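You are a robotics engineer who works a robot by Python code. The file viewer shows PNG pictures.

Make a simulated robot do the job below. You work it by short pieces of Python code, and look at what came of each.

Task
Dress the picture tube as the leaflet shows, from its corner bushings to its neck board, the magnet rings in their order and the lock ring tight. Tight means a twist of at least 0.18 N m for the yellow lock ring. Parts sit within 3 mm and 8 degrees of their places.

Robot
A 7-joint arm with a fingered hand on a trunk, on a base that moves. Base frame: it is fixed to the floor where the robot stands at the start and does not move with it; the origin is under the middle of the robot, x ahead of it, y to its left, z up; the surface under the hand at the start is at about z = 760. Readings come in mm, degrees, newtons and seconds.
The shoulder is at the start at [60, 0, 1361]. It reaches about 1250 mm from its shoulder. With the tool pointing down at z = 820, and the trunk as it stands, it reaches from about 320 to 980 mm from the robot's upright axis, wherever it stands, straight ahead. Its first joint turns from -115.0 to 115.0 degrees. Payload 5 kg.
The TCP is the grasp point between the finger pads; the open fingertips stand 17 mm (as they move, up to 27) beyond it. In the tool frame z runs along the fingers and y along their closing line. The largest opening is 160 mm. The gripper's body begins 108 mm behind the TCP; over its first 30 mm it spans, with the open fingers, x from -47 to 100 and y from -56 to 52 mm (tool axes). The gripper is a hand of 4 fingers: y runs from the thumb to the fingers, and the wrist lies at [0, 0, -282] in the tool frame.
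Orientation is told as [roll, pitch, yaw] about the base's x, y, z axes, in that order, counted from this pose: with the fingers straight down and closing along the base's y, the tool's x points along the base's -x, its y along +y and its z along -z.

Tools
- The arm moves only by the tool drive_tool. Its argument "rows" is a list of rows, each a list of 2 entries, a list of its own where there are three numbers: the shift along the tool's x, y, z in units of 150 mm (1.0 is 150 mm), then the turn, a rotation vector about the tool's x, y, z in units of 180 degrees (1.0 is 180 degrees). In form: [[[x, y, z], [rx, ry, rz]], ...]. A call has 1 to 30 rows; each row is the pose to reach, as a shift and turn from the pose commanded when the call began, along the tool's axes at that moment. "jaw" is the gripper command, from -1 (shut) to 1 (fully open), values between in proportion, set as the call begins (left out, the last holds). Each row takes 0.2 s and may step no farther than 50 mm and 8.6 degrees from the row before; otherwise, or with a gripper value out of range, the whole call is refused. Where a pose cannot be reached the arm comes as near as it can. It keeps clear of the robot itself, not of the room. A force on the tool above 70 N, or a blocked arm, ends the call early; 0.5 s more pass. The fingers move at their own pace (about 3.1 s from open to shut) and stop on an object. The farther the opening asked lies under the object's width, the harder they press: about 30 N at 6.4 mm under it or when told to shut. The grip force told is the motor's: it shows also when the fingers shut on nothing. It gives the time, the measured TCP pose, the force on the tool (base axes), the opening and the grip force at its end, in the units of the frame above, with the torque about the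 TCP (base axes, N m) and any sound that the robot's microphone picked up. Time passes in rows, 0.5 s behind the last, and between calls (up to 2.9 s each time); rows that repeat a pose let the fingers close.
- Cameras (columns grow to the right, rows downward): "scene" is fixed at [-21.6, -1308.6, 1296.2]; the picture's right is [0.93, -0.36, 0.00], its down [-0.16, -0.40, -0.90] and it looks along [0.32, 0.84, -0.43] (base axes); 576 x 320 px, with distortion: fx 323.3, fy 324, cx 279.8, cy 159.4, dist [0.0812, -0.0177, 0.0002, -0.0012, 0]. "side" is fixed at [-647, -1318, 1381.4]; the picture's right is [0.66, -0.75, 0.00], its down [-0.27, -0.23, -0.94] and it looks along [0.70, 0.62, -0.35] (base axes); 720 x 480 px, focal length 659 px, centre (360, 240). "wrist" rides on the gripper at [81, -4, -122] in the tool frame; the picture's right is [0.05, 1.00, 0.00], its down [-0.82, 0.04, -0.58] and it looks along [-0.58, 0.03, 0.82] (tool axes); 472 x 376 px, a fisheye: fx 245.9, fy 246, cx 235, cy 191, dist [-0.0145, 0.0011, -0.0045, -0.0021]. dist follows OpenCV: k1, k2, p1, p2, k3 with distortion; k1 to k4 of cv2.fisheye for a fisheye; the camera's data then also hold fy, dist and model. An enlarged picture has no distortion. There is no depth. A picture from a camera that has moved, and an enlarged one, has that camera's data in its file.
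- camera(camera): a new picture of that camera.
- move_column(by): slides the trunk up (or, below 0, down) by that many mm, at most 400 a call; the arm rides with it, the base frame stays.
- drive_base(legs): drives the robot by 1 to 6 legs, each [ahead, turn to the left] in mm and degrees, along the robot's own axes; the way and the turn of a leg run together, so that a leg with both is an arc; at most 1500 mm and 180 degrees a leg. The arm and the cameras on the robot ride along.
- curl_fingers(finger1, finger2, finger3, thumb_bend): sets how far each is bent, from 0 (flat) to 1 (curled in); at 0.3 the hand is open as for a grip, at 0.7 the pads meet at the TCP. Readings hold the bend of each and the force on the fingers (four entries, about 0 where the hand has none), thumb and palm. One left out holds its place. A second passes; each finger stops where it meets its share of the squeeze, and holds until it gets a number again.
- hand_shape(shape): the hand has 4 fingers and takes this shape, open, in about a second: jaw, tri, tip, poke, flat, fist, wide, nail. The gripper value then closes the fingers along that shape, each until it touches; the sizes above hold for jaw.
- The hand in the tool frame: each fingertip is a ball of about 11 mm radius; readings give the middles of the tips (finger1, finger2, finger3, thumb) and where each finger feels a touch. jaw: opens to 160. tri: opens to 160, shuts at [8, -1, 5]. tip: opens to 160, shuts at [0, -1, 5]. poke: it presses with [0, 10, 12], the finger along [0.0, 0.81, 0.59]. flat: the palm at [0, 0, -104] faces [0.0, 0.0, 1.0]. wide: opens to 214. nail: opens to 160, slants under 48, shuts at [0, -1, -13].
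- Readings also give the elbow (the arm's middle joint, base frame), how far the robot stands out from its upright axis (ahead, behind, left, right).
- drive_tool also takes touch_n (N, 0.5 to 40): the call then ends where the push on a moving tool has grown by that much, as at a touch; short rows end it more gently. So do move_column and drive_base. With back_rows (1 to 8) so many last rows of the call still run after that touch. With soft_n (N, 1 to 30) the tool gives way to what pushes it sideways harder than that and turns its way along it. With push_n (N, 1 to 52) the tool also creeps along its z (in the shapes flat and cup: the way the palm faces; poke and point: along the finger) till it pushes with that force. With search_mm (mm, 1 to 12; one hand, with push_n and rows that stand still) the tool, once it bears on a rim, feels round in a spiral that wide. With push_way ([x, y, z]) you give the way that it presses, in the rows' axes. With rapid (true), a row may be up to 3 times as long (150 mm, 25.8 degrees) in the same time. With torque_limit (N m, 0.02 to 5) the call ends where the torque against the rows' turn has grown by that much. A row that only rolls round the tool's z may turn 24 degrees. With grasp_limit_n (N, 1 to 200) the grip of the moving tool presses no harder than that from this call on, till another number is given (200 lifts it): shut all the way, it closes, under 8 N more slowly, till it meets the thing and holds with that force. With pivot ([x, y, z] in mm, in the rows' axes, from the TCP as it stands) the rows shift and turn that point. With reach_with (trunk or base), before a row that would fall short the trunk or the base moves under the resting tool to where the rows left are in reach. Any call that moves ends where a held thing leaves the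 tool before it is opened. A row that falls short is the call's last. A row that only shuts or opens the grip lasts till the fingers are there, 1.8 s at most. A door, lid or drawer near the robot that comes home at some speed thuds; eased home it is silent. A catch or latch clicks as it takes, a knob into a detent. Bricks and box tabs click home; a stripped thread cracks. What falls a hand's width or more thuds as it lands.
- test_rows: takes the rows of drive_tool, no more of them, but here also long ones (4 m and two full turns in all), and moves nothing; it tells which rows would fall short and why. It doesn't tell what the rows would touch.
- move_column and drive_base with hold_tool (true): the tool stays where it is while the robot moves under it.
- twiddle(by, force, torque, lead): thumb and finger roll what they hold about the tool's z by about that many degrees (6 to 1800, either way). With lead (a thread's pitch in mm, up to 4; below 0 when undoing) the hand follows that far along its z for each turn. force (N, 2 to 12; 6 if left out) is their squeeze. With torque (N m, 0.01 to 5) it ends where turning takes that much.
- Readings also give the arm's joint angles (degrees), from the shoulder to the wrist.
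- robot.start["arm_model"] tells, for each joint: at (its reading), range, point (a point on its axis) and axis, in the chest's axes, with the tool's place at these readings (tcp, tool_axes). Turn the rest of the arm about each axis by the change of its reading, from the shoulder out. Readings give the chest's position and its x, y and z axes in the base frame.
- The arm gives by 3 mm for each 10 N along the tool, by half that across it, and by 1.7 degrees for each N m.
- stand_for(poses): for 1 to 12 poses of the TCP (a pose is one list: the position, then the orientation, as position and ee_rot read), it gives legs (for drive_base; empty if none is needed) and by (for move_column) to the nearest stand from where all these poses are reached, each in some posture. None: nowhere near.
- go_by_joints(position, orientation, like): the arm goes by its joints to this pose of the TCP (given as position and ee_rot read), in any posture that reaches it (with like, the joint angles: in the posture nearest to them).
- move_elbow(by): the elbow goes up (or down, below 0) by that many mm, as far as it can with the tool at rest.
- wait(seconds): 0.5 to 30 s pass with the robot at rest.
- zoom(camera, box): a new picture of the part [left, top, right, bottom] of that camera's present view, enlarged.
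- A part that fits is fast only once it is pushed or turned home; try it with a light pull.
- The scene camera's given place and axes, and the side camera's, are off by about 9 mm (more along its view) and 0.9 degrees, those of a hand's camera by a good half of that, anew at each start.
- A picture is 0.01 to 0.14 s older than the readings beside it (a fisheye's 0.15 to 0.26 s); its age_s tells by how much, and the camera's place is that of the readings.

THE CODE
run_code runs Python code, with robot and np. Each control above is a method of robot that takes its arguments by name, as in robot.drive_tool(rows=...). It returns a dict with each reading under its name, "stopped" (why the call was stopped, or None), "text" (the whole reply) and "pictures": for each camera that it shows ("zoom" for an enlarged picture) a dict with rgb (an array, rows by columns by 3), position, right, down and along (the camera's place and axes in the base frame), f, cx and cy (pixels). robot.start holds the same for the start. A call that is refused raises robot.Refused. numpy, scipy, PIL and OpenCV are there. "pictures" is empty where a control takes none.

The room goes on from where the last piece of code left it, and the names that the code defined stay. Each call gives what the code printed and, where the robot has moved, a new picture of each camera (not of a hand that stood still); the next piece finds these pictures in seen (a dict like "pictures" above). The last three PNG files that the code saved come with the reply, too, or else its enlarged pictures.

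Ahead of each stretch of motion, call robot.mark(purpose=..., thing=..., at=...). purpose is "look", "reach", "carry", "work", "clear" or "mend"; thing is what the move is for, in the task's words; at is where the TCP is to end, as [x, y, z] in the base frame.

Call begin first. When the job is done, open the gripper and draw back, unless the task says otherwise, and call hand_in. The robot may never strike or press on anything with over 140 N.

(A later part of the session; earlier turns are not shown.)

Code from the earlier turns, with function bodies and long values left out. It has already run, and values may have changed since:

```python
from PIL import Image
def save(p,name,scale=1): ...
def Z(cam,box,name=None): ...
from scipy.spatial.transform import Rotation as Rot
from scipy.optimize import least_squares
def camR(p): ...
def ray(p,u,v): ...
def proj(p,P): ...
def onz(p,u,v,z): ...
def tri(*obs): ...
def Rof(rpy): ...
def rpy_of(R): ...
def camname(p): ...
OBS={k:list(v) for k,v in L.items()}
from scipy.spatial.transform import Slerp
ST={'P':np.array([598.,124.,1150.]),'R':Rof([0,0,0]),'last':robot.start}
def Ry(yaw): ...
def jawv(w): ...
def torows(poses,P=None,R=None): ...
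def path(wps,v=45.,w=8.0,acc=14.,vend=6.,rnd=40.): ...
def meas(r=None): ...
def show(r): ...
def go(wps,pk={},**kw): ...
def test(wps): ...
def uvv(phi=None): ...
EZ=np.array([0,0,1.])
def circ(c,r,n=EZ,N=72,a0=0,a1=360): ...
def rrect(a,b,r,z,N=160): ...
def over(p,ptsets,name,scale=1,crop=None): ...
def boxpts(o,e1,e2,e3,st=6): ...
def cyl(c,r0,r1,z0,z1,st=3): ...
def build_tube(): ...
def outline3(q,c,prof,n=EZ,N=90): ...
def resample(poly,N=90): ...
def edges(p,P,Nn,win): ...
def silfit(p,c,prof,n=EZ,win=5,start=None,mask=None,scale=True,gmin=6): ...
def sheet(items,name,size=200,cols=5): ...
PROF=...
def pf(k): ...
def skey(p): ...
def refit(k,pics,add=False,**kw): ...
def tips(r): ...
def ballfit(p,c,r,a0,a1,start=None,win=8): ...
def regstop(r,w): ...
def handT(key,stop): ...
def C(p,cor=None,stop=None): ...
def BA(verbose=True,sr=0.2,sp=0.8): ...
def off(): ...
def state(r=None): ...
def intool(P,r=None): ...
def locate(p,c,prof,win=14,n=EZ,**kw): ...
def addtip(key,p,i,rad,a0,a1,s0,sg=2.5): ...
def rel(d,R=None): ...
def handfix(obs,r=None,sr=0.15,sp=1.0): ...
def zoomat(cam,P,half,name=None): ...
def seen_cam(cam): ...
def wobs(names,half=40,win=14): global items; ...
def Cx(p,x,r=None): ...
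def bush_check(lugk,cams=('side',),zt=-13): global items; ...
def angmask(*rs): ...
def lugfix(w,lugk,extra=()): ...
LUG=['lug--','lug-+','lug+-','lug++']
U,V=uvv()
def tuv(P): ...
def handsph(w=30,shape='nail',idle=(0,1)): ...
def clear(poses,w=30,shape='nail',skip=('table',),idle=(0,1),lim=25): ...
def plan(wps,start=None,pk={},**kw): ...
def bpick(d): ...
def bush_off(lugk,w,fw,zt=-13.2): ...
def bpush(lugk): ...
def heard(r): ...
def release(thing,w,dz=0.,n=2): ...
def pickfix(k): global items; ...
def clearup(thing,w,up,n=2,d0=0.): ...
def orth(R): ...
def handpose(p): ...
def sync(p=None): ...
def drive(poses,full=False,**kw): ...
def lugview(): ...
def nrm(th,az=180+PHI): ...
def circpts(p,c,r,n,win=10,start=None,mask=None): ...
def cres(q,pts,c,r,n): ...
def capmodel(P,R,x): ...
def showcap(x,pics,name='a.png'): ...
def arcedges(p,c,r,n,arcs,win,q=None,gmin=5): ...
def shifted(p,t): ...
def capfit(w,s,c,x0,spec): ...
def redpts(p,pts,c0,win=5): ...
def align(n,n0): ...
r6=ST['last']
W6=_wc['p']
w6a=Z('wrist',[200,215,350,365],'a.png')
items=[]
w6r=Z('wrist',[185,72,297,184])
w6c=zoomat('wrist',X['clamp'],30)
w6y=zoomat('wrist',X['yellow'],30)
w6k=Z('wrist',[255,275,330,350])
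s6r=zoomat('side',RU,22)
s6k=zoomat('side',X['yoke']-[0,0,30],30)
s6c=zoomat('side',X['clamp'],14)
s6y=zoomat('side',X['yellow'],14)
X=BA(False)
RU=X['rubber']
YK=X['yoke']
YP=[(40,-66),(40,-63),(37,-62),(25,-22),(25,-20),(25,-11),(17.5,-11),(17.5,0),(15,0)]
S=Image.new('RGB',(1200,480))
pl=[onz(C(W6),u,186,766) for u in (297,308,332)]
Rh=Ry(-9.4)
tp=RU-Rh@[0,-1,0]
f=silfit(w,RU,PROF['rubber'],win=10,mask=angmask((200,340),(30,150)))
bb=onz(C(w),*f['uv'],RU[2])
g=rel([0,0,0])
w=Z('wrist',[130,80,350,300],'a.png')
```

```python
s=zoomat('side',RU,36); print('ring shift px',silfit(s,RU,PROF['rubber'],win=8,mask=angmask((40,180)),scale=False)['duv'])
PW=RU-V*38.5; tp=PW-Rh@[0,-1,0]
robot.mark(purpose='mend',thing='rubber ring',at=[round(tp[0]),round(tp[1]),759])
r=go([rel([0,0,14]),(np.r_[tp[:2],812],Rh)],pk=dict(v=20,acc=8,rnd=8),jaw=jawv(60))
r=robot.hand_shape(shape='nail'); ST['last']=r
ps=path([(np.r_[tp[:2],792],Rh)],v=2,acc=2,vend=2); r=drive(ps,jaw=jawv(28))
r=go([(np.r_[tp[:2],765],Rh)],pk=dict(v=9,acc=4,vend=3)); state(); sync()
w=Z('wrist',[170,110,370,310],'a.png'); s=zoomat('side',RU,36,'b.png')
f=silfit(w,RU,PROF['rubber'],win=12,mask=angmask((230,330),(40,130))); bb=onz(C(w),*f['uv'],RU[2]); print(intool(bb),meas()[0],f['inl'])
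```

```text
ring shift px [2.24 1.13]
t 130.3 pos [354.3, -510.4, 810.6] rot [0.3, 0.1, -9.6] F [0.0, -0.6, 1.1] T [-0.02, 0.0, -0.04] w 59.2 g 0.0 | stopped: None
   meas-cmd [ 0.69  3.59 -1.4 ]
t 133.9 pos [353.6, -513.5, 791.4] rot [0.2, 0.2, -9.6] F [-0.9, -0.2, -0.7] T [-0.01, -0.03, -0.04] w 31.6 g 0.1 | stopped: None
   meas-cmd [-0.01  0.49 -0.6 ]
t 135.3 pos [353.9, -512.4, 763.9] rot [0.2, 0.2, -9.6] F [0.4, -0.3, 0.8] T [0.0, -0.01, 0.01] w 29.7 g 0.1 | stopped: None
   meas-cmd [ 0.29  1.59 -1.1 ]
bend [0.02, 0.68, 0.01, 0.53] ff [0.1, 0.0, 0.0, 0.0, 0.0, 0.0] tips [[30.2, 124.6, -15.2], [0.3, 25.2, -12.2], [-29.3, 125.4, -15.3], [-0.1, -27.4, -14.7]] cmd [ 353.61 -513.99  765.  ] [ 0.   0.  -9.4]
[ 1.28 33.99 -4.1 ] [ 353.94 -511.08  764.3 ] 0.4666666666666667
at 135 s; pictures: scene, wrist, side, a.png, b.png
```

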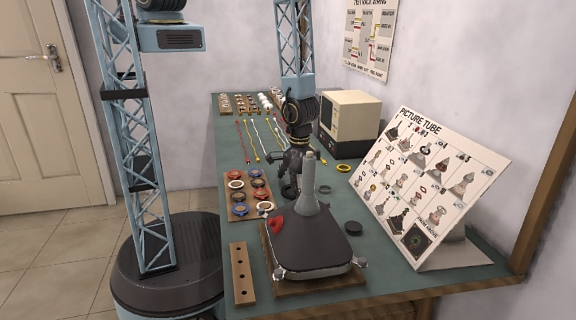

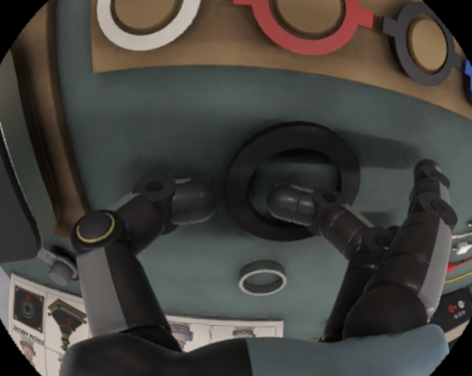

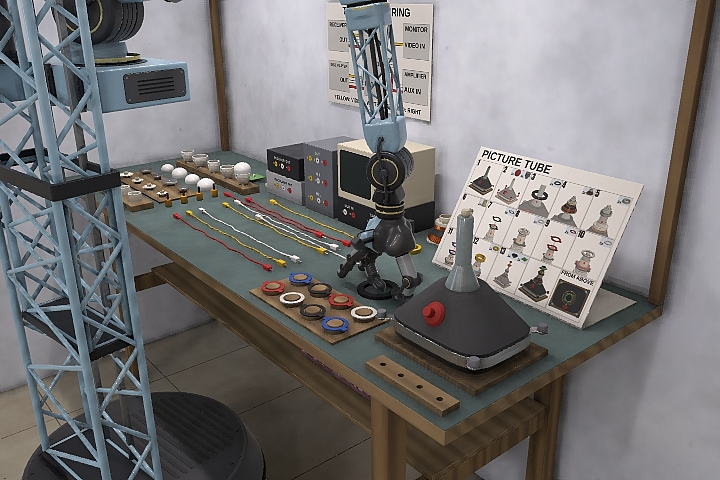

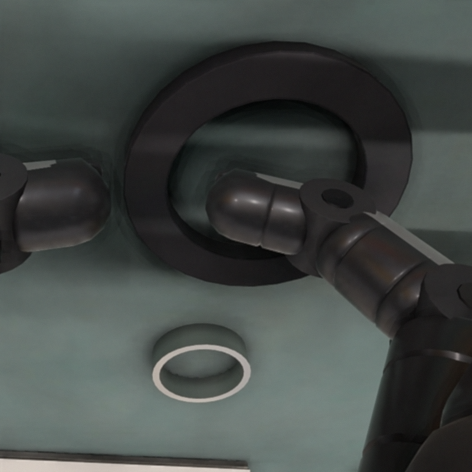

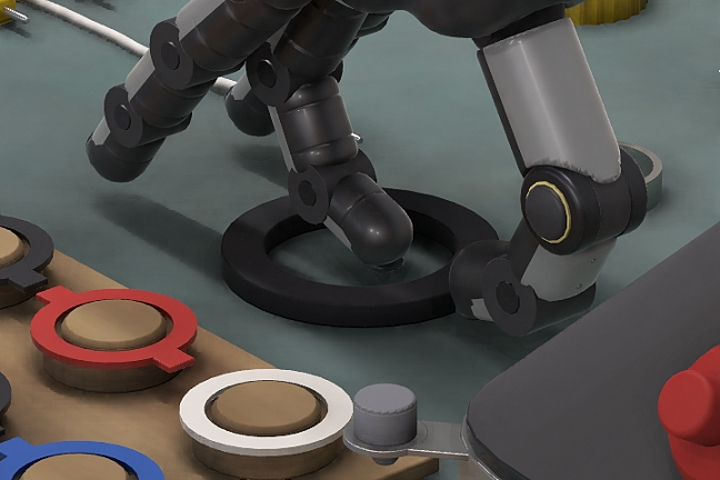

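```python
d=Rh@[0.8,-2.8,0]
r=go([rel(d+[0,0,-1.5]),rel(d+[0,0,-8])],pk=dict(v=2.5,acc=2.5,vend=2,rnd=1),touch_n=2.5)
g=rel([0,0,0]); r=drive([g]*4,jaw=-1,grasp_limit_n=8,push_n=3); state()
r=go([rel([0,0,20])],pk=dict(v=8,acc=3,vend=4),full=True); sync()
w=Z('wrist',[170,110,370,310],'a.png'); s=zoomat('side',RU,36,'b.png'); c=zoomat('scene',RU+[40,0,0],25,'c.png')
```

```text
t 137.0 pos [351.1, -515.8, 758.5] rot [0.2, 0.1, -9.6] F [0.1, 0.8, 1.5] T [-0.02, -0.02, 0.0] w 29.0 g 0.1 | stopped: stopped in row 5: the force on the tool changed by as much as was asked; the commanded pose now lies on the row's line, as far along as the tool got
   meas-cmd [-1.27  0.83  0.  ]
t 138.9 pos [352.2, -515.5, 760.9] rot [0.9, 0.2, -9.6] F [0.0, 1.4, 4.2] T [0.59, -0.1, 0.0] w 7.0 g 8.1 | stopped: None
['mean force: [-0.08, 0.27, 3.24]']
   meas-cmd [-0.17  1.13  1.76]
bend [0.1, 0.74, 0.09, 0.58] ff [2.5, 5.6, 2.4, 0.1, 5.6, 0.0] tips [[29.9, 116.2, -8.2], [0.2, 11.9, -12.4], [-30.0, 116.3, -7.7], [0.2, -17.7, -13.8]] cmd [ 352.37 -516.63  759.14] [ 0.   0.  -9.4]
time_s: 140.3
position: [353.5, -516.4, 776.8]
ee_rot: [-0.1, -0.1, -9.6]
ft_force: [0.6, 0.6, -0.2]
torque: [0.0, 0.01, 0.0]
grip_width: 5.5
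grip_force: 7.3
shape: nail
bend: [0.26, 0.74, 0.26, 0.58]
finger forces: [0.1, 6.8, 0.0, 0.0, 6.8, 0.0]
fingertips: [[30.5, 94.7, 4.2], [-0.1, 12.3, -11.2], [-30.3, 96.1, 4.2], [0.2, -17.7, -13.8]]
touch: [-, [0.7, 2.9, -5.5], -, [1.9, -8.7, -7.0]]
joint angles: [59.6, 66.5, -1.1, 104.1, 6.7, 9.3, -147.0]
elbow: [301.8, -412.0, 1506.3]
joints allow a turn about the tool's z of: [360.0, -90.0]
trunk travel left (down, up): [-702.0, 288.0]
robot x, y, heading: [0.6, 0.8, -0.1]
stands out: [411.0, 310.0, 350.0, 605.0]
chest position: [0.2, 0.5, 1347.4]
chest axes: [[1.0, -0.0001, -0.0001], [0.0001, 1.0, 0.0001], [0.0001, -0.0001, 1.0]]
   meas-cmd [ 1.13  0.23 -2.34]
at 140 s; pictures: scene, wrist, side, a.png, b.png, c.png
```

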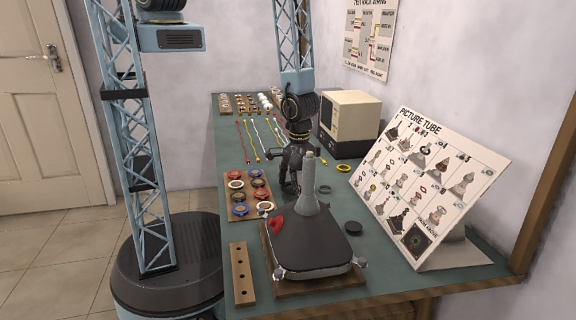

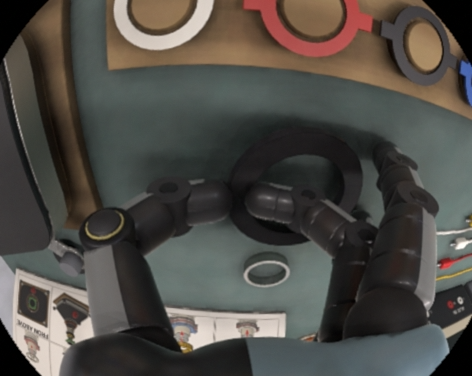

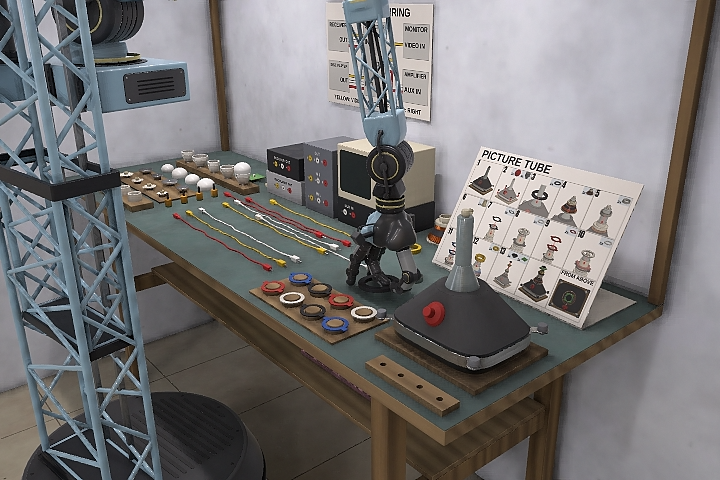

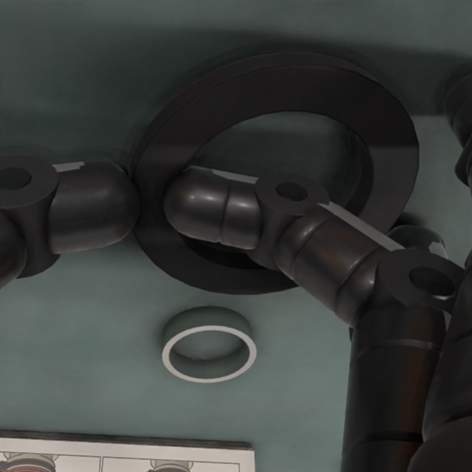

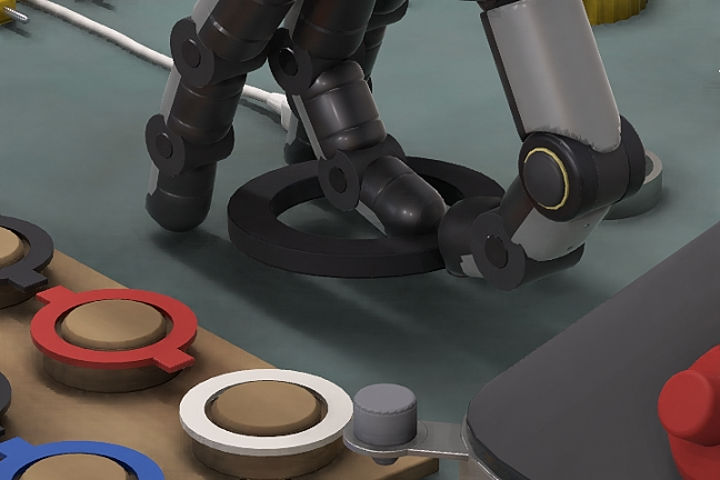

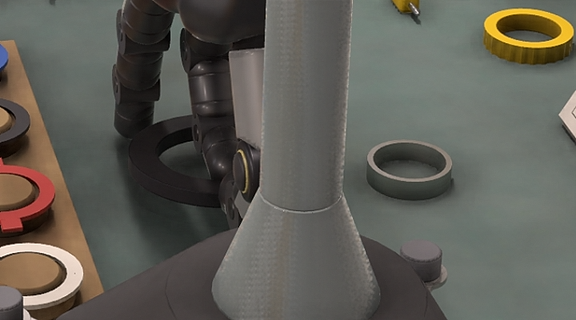

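```python
def lathefit(pics,c0,n0,circs,wins=(10,5,3),free_n=True,wshift=0.7,wts=None,name='a.png',show=None,half=None,sn=30.):
    """circs: list of (pic index, r, dz, arcs). returns centre, normal, wrist shift"""
    c0=np.array(c0,float); n0=np.array(n0,float); e1=np.cross([0,1,0],n0); e1/=np.linalg.norm(e1); e2=np.cross(n0,e1)
    def un(y):
        n=n0+np.radians(y[3])*e1+np.radians(y[4])*e2; return c0+y[:3],n/np.linalg.norm(n)
    Q=lambda p,y: shifted(p,y[5:8]) if camname(p)=='wrist' else C(p)
    y=np.zeros(8)
    for win in wins:
        c,n=un(y); data=[]
        for i,r_,dz,arcs in circs:
            p=pics[i]; pxmm=p['f']/np.dot(c-p['position'],p['along'])
            data.append((arcedges(p,c+n*dz,r_,n,arcs,max(1.5,win*pxmm/5),q=Q(p,y)),pxmm))
        def f(y):
            c,n=un(y); qs=[Q(p,y) for p in pics]
            return np.concatenate([cres(qs[i],d_,c+n*dz,r_,n)/px/0.25 for (i,r_,dz,arcs),(d_,px) in zip(circs,data) if len(d_)]+[y[3:5]/(sn if free_n else 0.01),y[5:8]/wshift*3,y[:3]/20])
        y=least_squares(f,y,loss='cauchy',f_scale=1.0).x
    c,n=un(y)
    if name:
        S=Image.new('RGB',(480*len(pics),480)); show=show or sorted({(r_,dz) for i,r_,dz,a in circs}); half=half or max(r_ for r_,dz in show)*1.3
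        for i,p in enumerate(pics):
            q=dict(Q(p,y)); q['rgb']=p['rgb']; u,v=proj(q,c+n*np.mean([d for r_,d in show]))[0]; h=half*q['f']/np.dot(c-q['position'],q['along'])
            S.paste(over(q,[circ(c+n*dz,r_,n,N=48) for r_,dz in show],None,240/h,crop=(u-h,v-h,u+h,v+h)),(i*480,0))
        S.save(name)
    return c,n,y[5:8]
P,R=meas(); c0=P+R@[1,36,-6]
cc,nn,ws=lathefit([w,s,c],c0,EZ,[(0,46,-8,[(220,300)]),(0,46,0,[(310,370),(70,170)]),(0,31,0,[(240,340)]),(1,46,-8,[(70,170)]),(1,46,0,[(190,215),(285,325)]),(2,46,-8,[(100,170)]),(2,46,0,[(190,250)])],wins=(25,12,6,3))
print(cc,nn,ws,intool(cc),R.T@nn)
```

```text
[ 360.05 -480.83  783.85] [0.03 0.06 1.  ] [ 1.54 -0.02 -0.05] [-2.67 36.7  -6.05] [-0.02  0.07 -1.  ]
at 140 s; pictures: a.png
```

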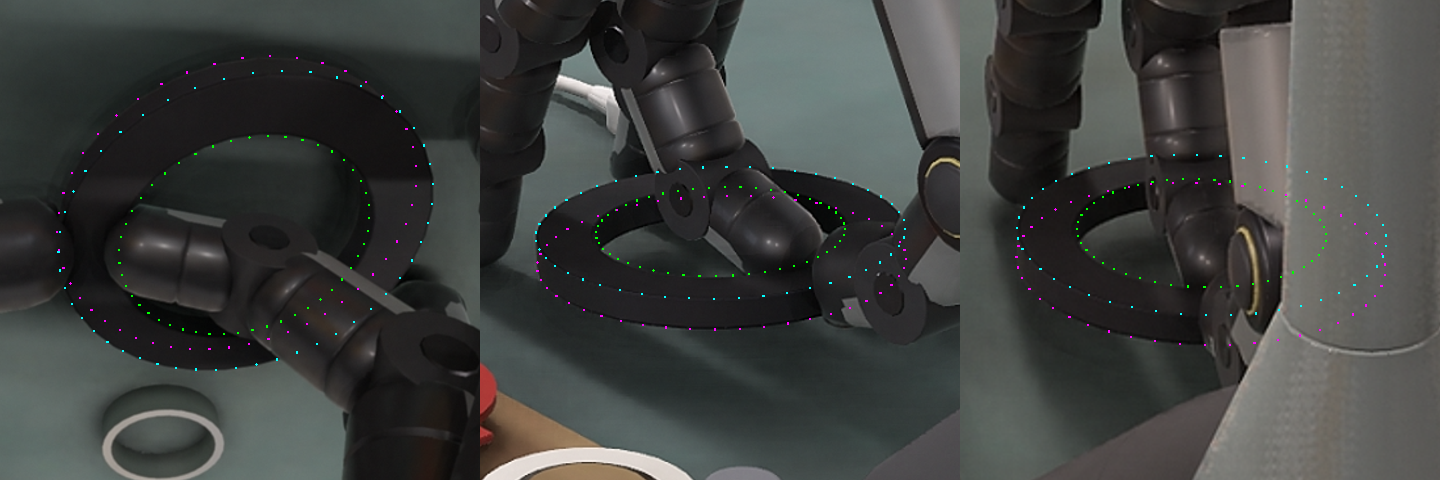

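```python
CL=X['clamp']; Cf=CL-U*48-V*14; dd=(Cf-cc)*[1,1,0]; P=ST['P']
def tilt(R,ax,deg): return Rot.from_rotvec(np.radians(deg)*np.array(ax,float)).as_matrix()@R
Rt=tilt(tilt(Rh,U,8),V,-6); print('idle tips dz',(Rt@[30,95,4.2])[2],(Rt@[-30,95,4.2])[2],'ring lead/trail',(Rt@[-46,36,2])[2],(Rt@[46,36,2])[2])
r=go([(P+dd*0.3+[0,0,7],Slerp([0,1],Rot.from_matrix([Rh,Rt]))(0.4).as_matrix()),(P+dd+[0,0,3],Rt),(P+dd+[0,0,-7],Rt)],pk=dict(v=14,w=3,acc=5,vend=2,rnd=4)); state()
r=clearup('rubber ring',26,45,n=3,d0=0); sync()
w=Z('wrist',[170,80,370,280],'a.png'); s=zoomat('side',Cf,36,'b.png'); c=zoomat('scene',Cf,25,'c.png')
```

```text
idle tips dz 5.876820474403714 12.14852827046292 ring lead/trail 7.821407818456001 -1.7952108021681152
t 142.3 pos [398.5, -543.7, 770.3] rot [8.0, -6.3, -9.5] F [0.0, -0.3, -0.6] T [0.01, 0.02, 0.01] w 5.7 g 7.8 | stopped: None
   meas-cmd [-0.22  1.12 -1.84]
bend [0.27, 0.74, 0.27, 0.58] ff [0.0, 6.6, 0.0, 0.1, 6.7, 0.0] tips [[30.5, 94.7, 4.2], [-0.1, 12.3, -11.2], [-29.5, 95.3, 4.8], [0.2, -17.7, -13.8]] cmd [ 398.72 -544.82  772.14] [ 8.  -6.  -9.4]
t 145.2 pos [392.3, -550.5, 816.3] rot [8.0, -6.3, -9.5] F [0.5, 0.5, 0.0] T [0.0, -0.05, 0.01] w 26.3 g 0.1 | stopped: None
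   meas-cmd [-0.8  -0.26 -0.15]
at 145 s; pictures: scene, wrist, side, a.png, b.png, c.png
```

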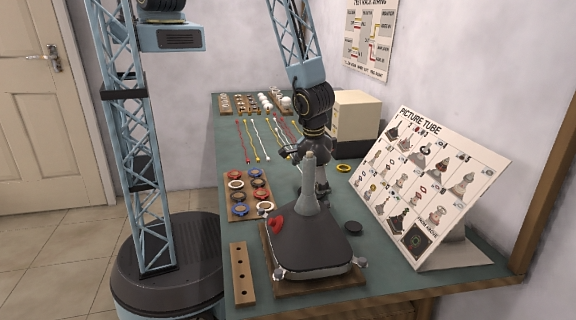

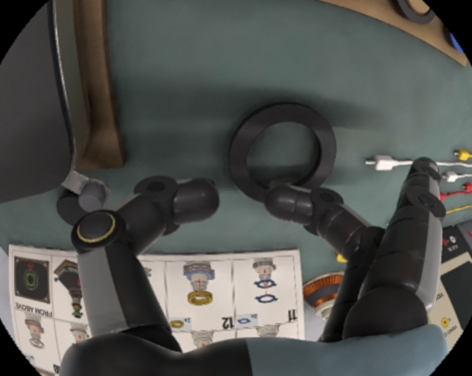

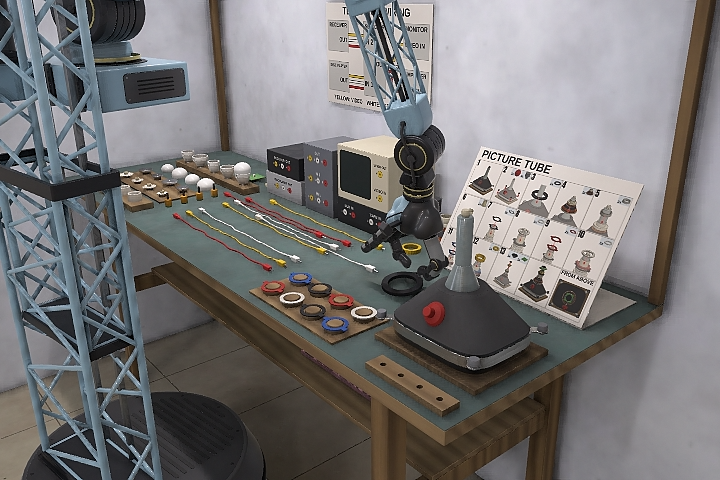

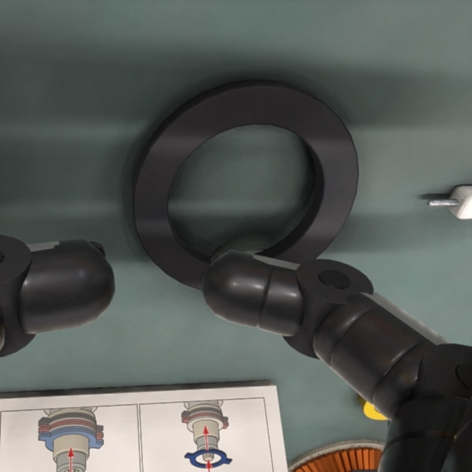

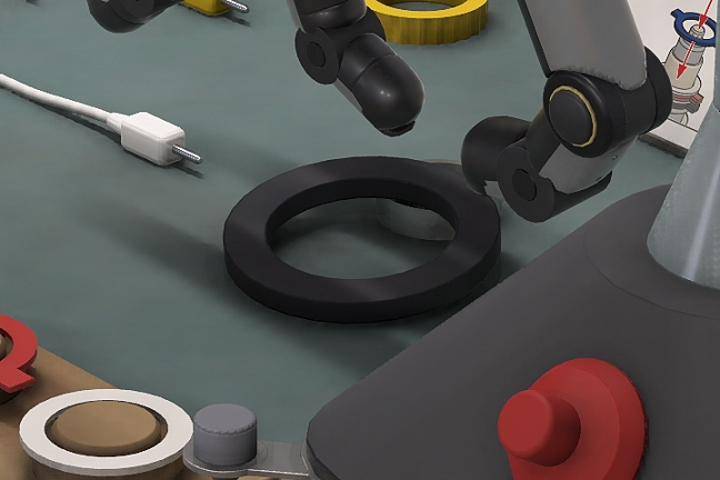

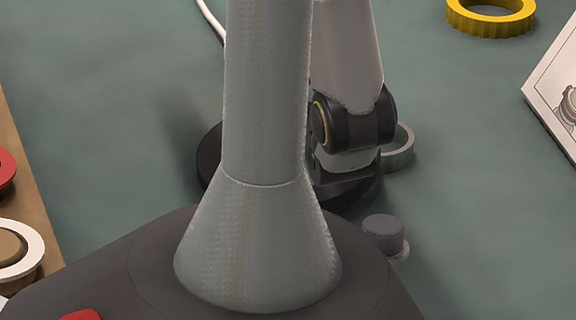

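```python
dirc=(CL-Cf)*[1,1,0]; dirc/=np.linalg.norm(dirc); n0=EZ*np.cos(0.13)-dirc*np.sin(0.13)
cc,nn,ws=lathefit([w,s],np.r_[Cf[:2],774.4],n0,[(0,46,-8,[(180,300)]),(0,46,0,[(320,400),(100,160)]),(0,31,0,[(150,330)]),(1,46,-8,[(60,170)]),(1,46,0,[(190,290)]),(1,31,0,[(30,150)])],wins=(25,12,6,3))
print(cc,nn,ws,np.degrees(np.arccos(nn[2])),'up-ramp az',np.degrees(np.arctan2(-nn[1],-nn[0])))
for yaw in(0,8,15,22):
    Rg=Ry(yaw); 
    out=[]
    for sg in(1,-1):
        e=Rg[:,1]*sg*46; out.append(cc[2]-(e@nn)/nn[2]-760.5)
    print(yaw,'top edge over table: finger, thumb',np.round(out,1),'plug in tool',(Rg.T@(np.array([430,-421,0])-cc*[1,1,0])).round(),'clamp',(Rg.T@(CL-cc)).round())
```

```text
[ 405.31 -509.49  774.81] [-0.14 -0.02  0.99] [ 2.   -0.   -2.68] 8.272476144100175 up-ramp az 9.049283155991795
0 top edge over table: finger, thumb [15.4 13.3] plug in tool [-25.  88.   0.] clamp [-51.   6.   4.]
8 top edge over table: finger, thumb [14.4 14.2] plug in tool [-37.  84.   0.] clamp [-51.  -1.   4.]
15 top edge over table: finger, thumb [13.6 15. ] plug in tool [-47.  79.   0.] clamp [-51.  -7.   4.]
22 top edge over table: finger, thumb [12.8 15.8] plug in tool [-56.  73.   0.] clamp [-49. -13.   4.]
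at 145 s; pictures: a.png
```

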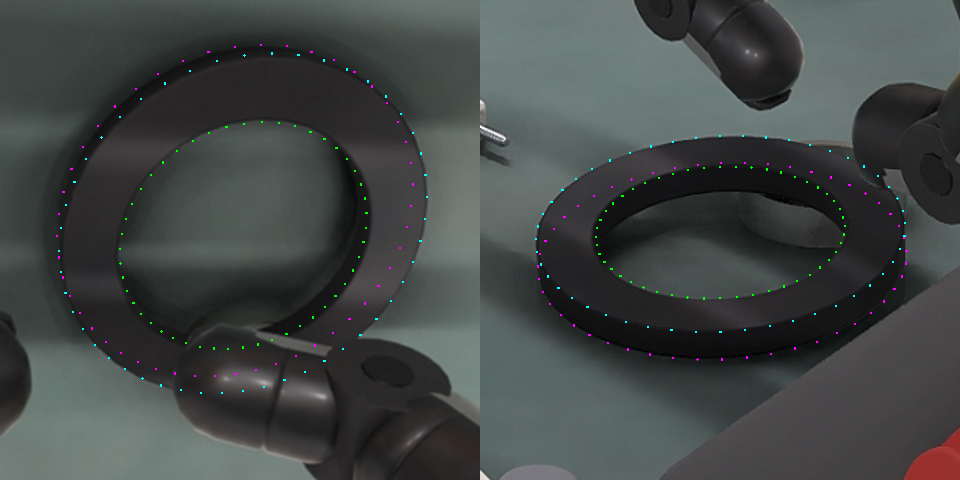

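```python
Rg=Ry(15); RC=cc-nn*1.2; tp=RC-Rg@[0,-1.5,0]
robot.mark(purpose='reach',thing='rubber ring',at=[round(tp[0]),round(tp[1]),779])
print(clear([(np.r_[tp[:2],z],Rg) for z in (830,)],w=160,shape='tip',idle=(0,)),clear([(np.r_[tp[:2],779],Rg)],w=108,shape='tip',idle=(0,)))
r=go([(np.r_[tp[:2],830],Rg)],pk=dict(v=25,acc=10),jaw=jawv(100))
r=robot.hand_shape(shape='tip'); ST['last']=r
r=go([(np.r_[tp[:2],783],Rg)],pk=dict(v=9,acc=4,vend=3),jaw=jawv(106)); sync()
w=Z('wrist',[130,70,350,290]); s=zoomat('side',Cf,36,'b.png')
c2,n2,ws=lathefit([w,s],cc,nn,[(0,46,-8,[(210,330)]),(0,46,0,[(30,150)]),(0,31,0,[(180,360)]),(1,46,-8,[(70,130)]),(1,46,0,[(230,290)])],wins=(15,8,4),sn=1.)
print(c2,ws,intool(c2-ws),meas()[0])
```

```text
{} {}
t 147.0 pos [405.4, -507.6, 828.6] rot [0.1, 0.0, 15.0] F [0.3, 0.2, 0.4] T [0.02, -0.05, 0.02] w 97.7 g 0.0 | stopped: None
   meas-cmd [ 0.31  0.42 -1.4 ]
t 149.8 pos [406.6, -508.6, 781.8] rot [0.1, -0.1, 15.0] F [0.9, 0.1, 0.2] T [-0.01, 0.04, -0.01] w 106.8 g 0.1 | stopped: None
   meas-cmd [ 1.51 -0.58 -1.2 ]
[ 405.29 -509.48  774.99] [-0.01  0.72  0.04] [ 1.01 -0.47  8.19] [ 406.14 -509.47  783.14]
at 150 s; pictures: scene, wrist, side, b.png, a.png
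```

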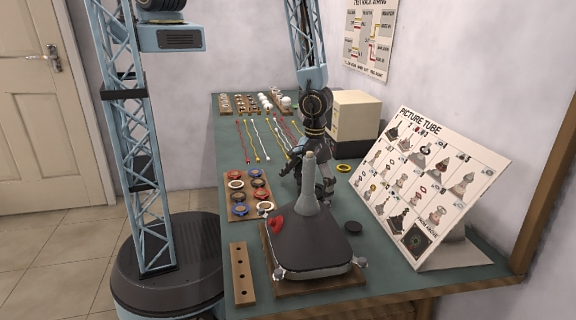

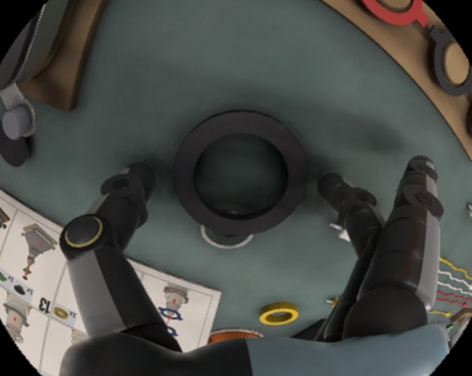

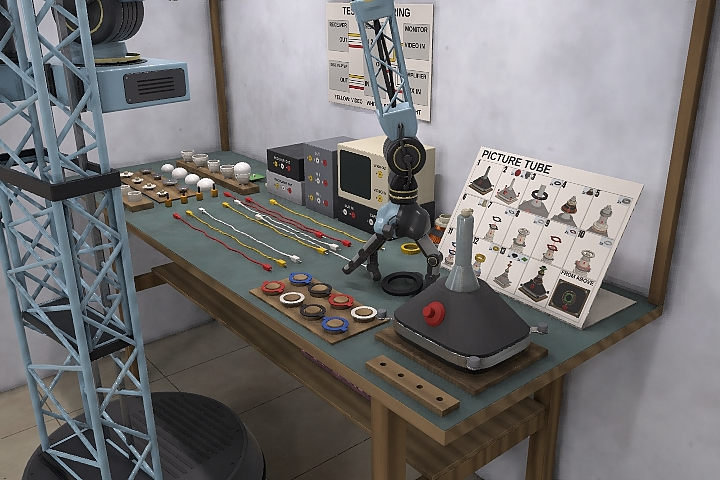

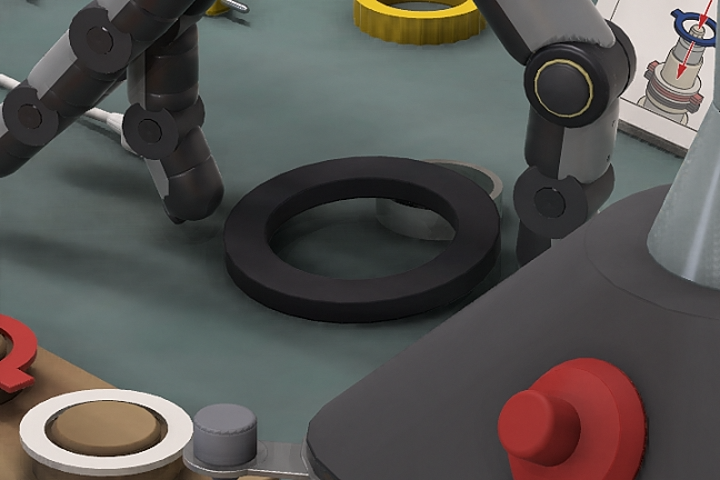

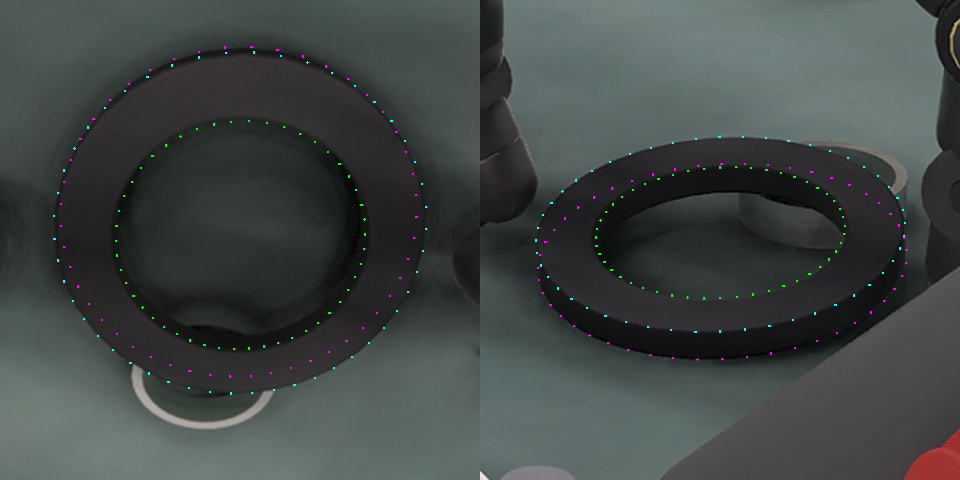

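```python
d=Rg@[0.4,0.5,0]
r=go([rel(d+[0,0,-6.5])],pk=dict(v=2.5,acc=2.5,vend=2),touch_n=2.5)
g=rel([0,0,0]); r=drive([g]*5,jaw=-1,grasp_limit_n=7,push_n=2.5); state(); print([l for l in r['text'].split('\n') if l.startswith('touch')])
robot.mark(purpose='carry',thing='rubber ring',at=[270,-746,928])
r=go([rel([0,0,20])],pk=dict(v=8,acc=3,vend=4),full=True); sync()
w=Z('wrist',[130,70,350,290]); s=zoomat('side',Cf+[0,0,15],36,'b.png')
P,R=meas(); c2,n2,ws=lathefit([w,s],P+R@[0.5,-1,4.5],nn,[(0,46,-8,[(210,330)]),(0,46,0,[(30,150)]),(0,31,0,[(180,360)]),(1,46,-8,[(70,130)]),(1,46,0,[(230,290)])],wins=(20,10,5,3))
print(c2,n2,ws,intool(c2-ws),meas()[0])
```

```text
t 151.0 pos [405.3, -508.3, 778.6] rot [0.2, -0.1, 15.0] F [1.2, -0.5, 0.3] T [0.07, 0.01, -0.04] w 106.8 g 0.1 | stopped: stopped in row 3: the force on the tool changed by as much as was asked; the commanded pose now lies on the row's line, as far along as the tool got
   meas-cmd [ 0.55 -0.54 -0.08]
t 154.1 pos [405.4, -508.2, 778.9] rot [0.2, -0.1, 15.0] F [-0.1, -0.8, 1.8] T [0.06, 0.01, 0.03] w 95.7 g 7.1 | stopped: None
['mean force: [-0.46, -0.58, 2.51]']
   meas-cmd [ 0.65 -0.44  0.76]
bend [0.25, 0.49, 0.27, 0.44] ff [0.0, 9.0, 0.1, 0.0, 7.3, 0.0] tips [[29.8, 96.9, 4.3], [-0.2, 51.3, 6.4], [-29.8, 95.1, 5.4], [0.0, -58.4, 4.3]] cmd [ 404.75 -507.76  778.14] [ 0.  0. 15.]
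['touch: [-, [-0.8, 46.1, 8.2], -, [1.1, -48.1, 5.9]]']
time_s: 155.5
position: [403.6, -507.6, 796.6]
ee_rot: [0.1, -0.1, 15.0]
ft_force: [1.4, -0.8, 0.1]
torque: [0.01, 0.0, -0.01]
grip_width: 100.7
grip_force: 6.6
shape: tip
bend: [0.25, 0.49, 0.27, 0.42]
finger forces: [0.1, 6.3, 0.0, 0.0, 6.5, 0.0]
fingertips: [[29.8, 96.9, 4.3], [-0.2, 51.3, 6.4], [-30.2, 94.3, 4.8], [0.0, -58.4, 4.3]]
touch: [-, [0.0, 44.3, 5.4], -, [1.1, -47.8, 5.1]]
joint angles: [58.6, 65.1, 3.3, 102.5, -13.4, 12.8, -149.1]
elbow: [307.4, -402.1, 1519.7]
joints allow a turn about the tool's z of: [360.0, -70.0]
trunk travel left (down, up): [-702.0, 288.0]
robot x, y, heading: [0.6, 0.8, -0.1]
stands out: [469.0, 310.0, 350.0, 603.0]
chest position: [0.2, 0.4, 1347.4]
chest axes: [[1.0, 0.0, 0.0], [0.0, 1.0, 0.0002], [0.0, -0.0002, 1.0]]
   meas-cmd [-1.15  0.16 -1.54]
[ 404.24 -509.74  793.86] [-0.16 -0.    0.99] [ 1.37 -0.05 -0.68] [ 0.77 -1.95  2.5 ] [ 403.11 -507.62  797.04]
at 156 s; pictures: scene, wrist, side, b.png, a.png
```

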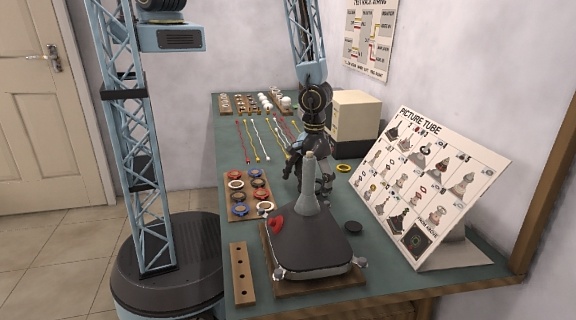

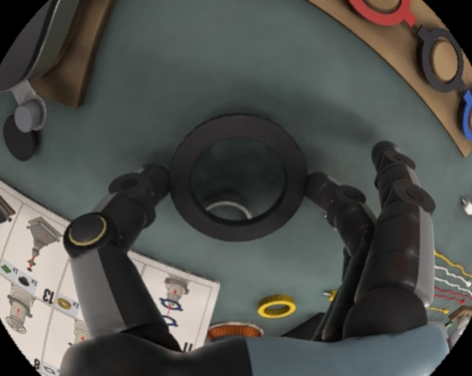

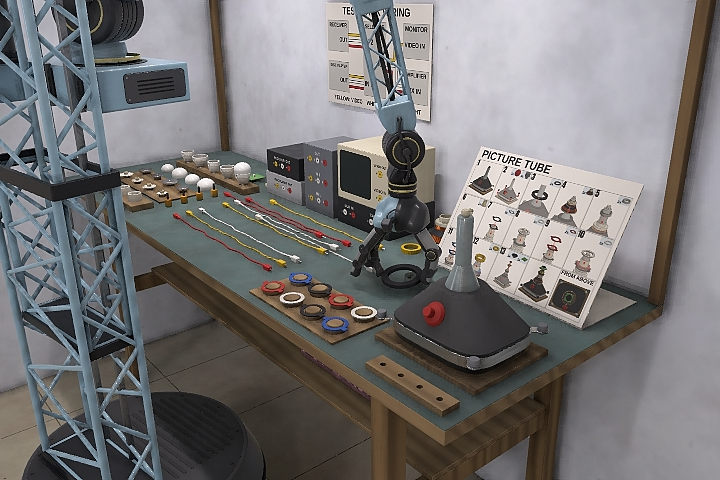

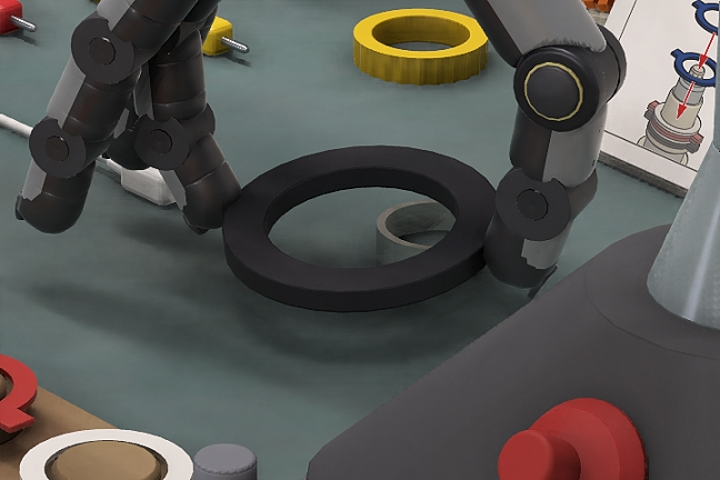

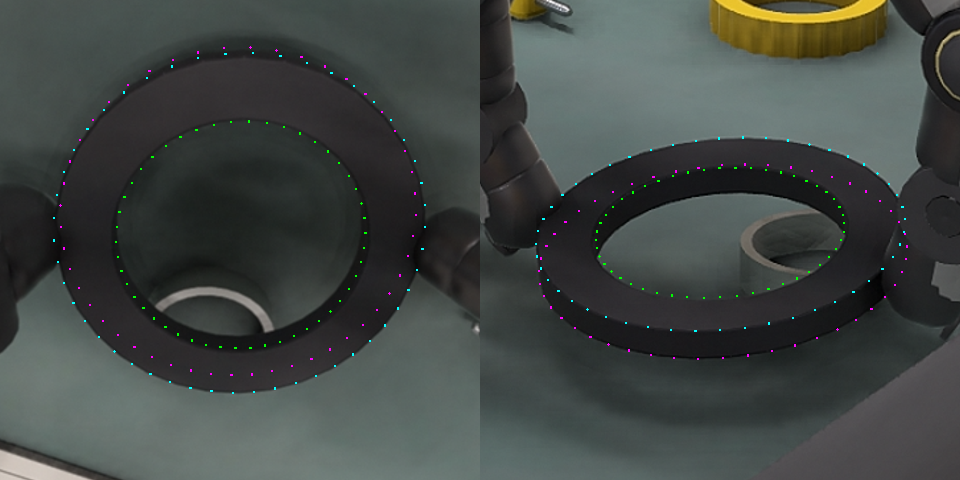

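```python
NK=np.array([270.2,-745.9,0])
n_t=meas()[1].T@n2; c_t=np.array([0.8,-1.9,2.8])+np.array([0,0,4])
Rl=Ry(-9.4); Rl=align(Rl@n_t,EZ)@Rl; print(rpy_of(Rl))
tp=NK-Rl@c_t; P=ST['P']
wps=[([398,-525,900],ST['R']),([345,-640,1060],Rl),(np.r_[tp[:2],1068],Rl),(np.r_[tp[:2],1000],Rl),(np.r_[tp[:2],948],Rl)]
ps=plan(wps,pk=dict(rnd=22,vend=5,acc=8,v=42),shape='tip',w=92,lim=40); print(test(wps))
d_=[(round(float(np.linalg.norm((p+r_@c_t-NK)[:2]))),round(p[2])) for p,r_ in ps]; print(d_)
```

```text
[ 2.24  8.75 -9.23]
18 rows {'neck': (19.3, 52, [0.0, 45.0, -82.0])}
every row is in reach
fingertips at the last pose, as now bent (base frame): [[259.0, -644.0, 952.0], [280.0, -693.0, 943.0], [317.0, -656.0, 941.0], [262.0, -801.0, 941.0]]
[(270, 806), (267, 821), (263, 844), (258, 874), (245, 910), (220, 942), (195, 974), (170, 1006), (145, 1038), (112, 1061), (72, 1063), (31, 1066), (0, 1050), (0, 1014), (0, 986), (0, 965), (0, 953), (0, 948)]
at 156 s; pictures: scene, wrist, side
```

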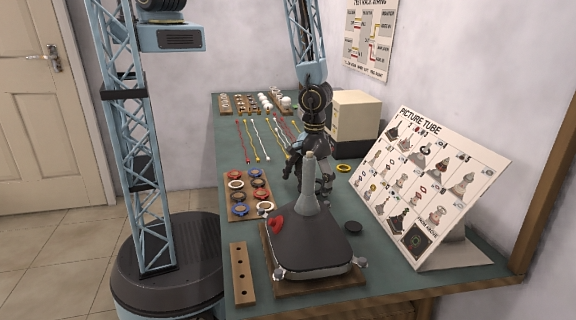

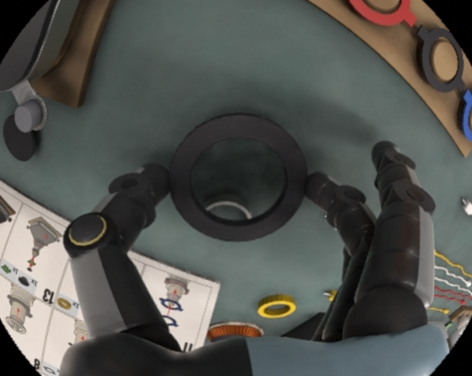

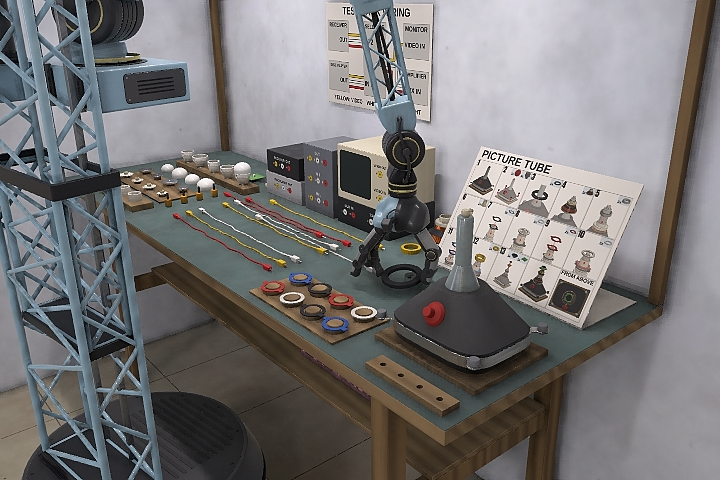

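```python
wps=[([398,-525,900],ST['R']),([345,-640,1062],Rl),(np.r_[tp[:2],1070],Rl),(np.r_[tp[:2],1048],Rl)]
r=go(wps,pk=dict(rnd=18,vend=4,acc=8,v=42)); state(); sync(); print([l for l in r['text'].split('\n') if l.startswith('touch')])
r7=ST['last']; NT=X['necktop']
w7=Z('wrist',[175,85,305,215],'a.png'); s7=zoomat('side',NT,40,'b.png'); c7=zoomat('scene',NT,32,'c.png')
w7b=[zoomat('wrist',X[k]+[0,0,10],22) for k in LUG]
```

```text
t 159.2 pos [271.2, -745.1, 1045.8] rot [2.4, 8.6, -9.0] F [0.5, 0.2, -0.7] T [0.04, 0.03, -0.03] w 100.7 g 7.0 | stopped: None
   meas-cmd [-1.07 -0.52 -2.2 ]
bend [0.25, 0.49, 0.27, 0.42] ff [0.1, 6.2, 0.1, 0.1, 6.3, 0.0] tips [[30.1, 96.8, 3.7], [-0.2, 51.3, 6.4], [-30.2, 94.3, 4.8], [0.0, -58.4, 4.3]] cmd [ 272.27 -744.58 1048.  ] [ 2.24  8.75 -9.23]
['touch: [-, [-0.8, 43.7, 5.3], -, [0.5, -47.7, 5.1]]']
at 159 s; pictures: scene, wrist, side, a.png, b.png, c.png
```

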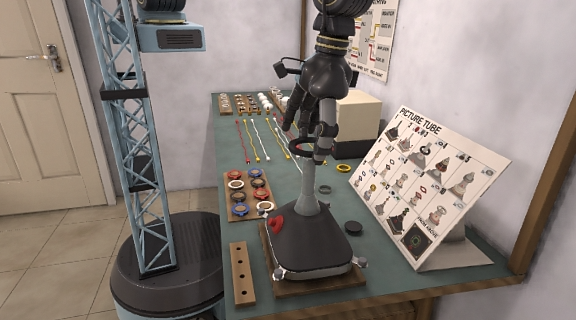

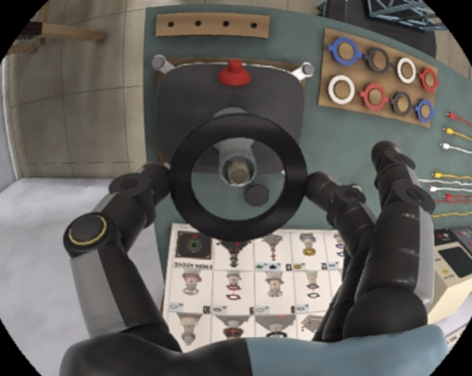

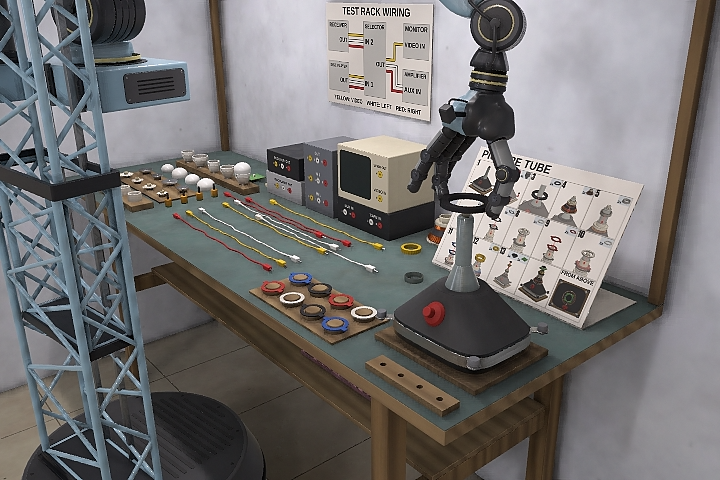

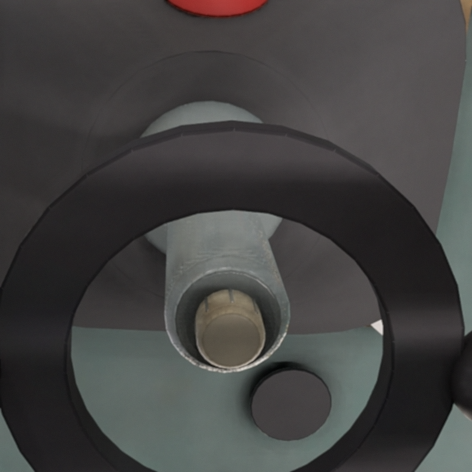

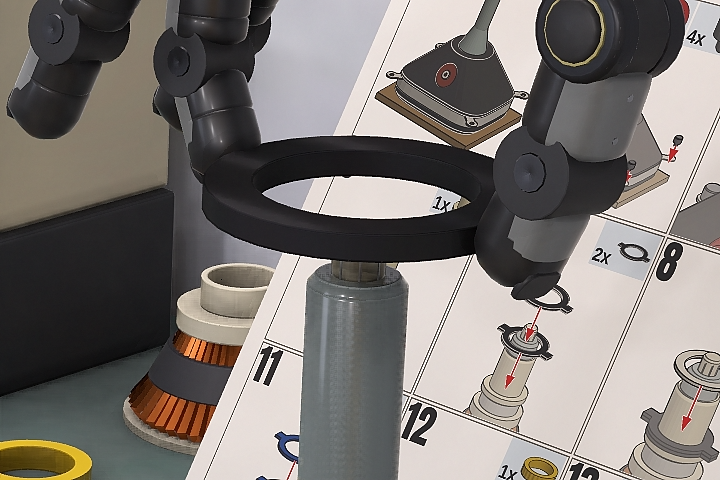

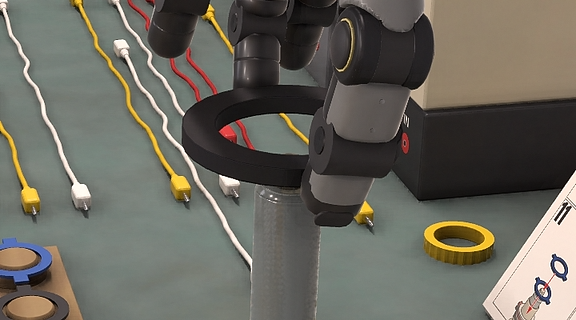

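```python
w7r=Z('wrist',[315,20,445,135]); w7l=Z('wrist',[165,218,245,298]); w7n=Z('wrist',[208,140,268,200])
r=go([rel([0,0,-100])],pk=dict(v=24,acc=8,vend=6))
r=go([(np.r_[ST['P'][:2],929],ST['R'])],pk=dict(v=5,acc=5,vend=3),touch_n=2.5); sync()
s=zoomat('side',NK+[0,0,965],62,'a.png'); c=zoomat('scene',NK+[0,0,965],50,'b.png'); save(w7l,'c.png',1.5)
```

```text
t 161.1 pos [271.1, -745.2, 947.3] rot [2.3, 8.6, -9.0] F [-0.3, -0.3, 0.7] T [0.0, -0.02, 0.01] w 100.7 g 7.2 | stopped: None
   meas-cmd [-1.17 -0.62 -0.7 ]
t 162.5 pos [270.8, -745.3, 925.8] rot [2.4, 8.8, -9.0] F [-0.2, 0.0, 0.5] T [0.0, 0.01, 0.02] w 100.7 g 7.1 | stopped: None
   meas-cmd [-1.47 -0.72 -3.2 ]
at 163 s; pictures: scene, wrist, side, a.png, b.png, c.png
```

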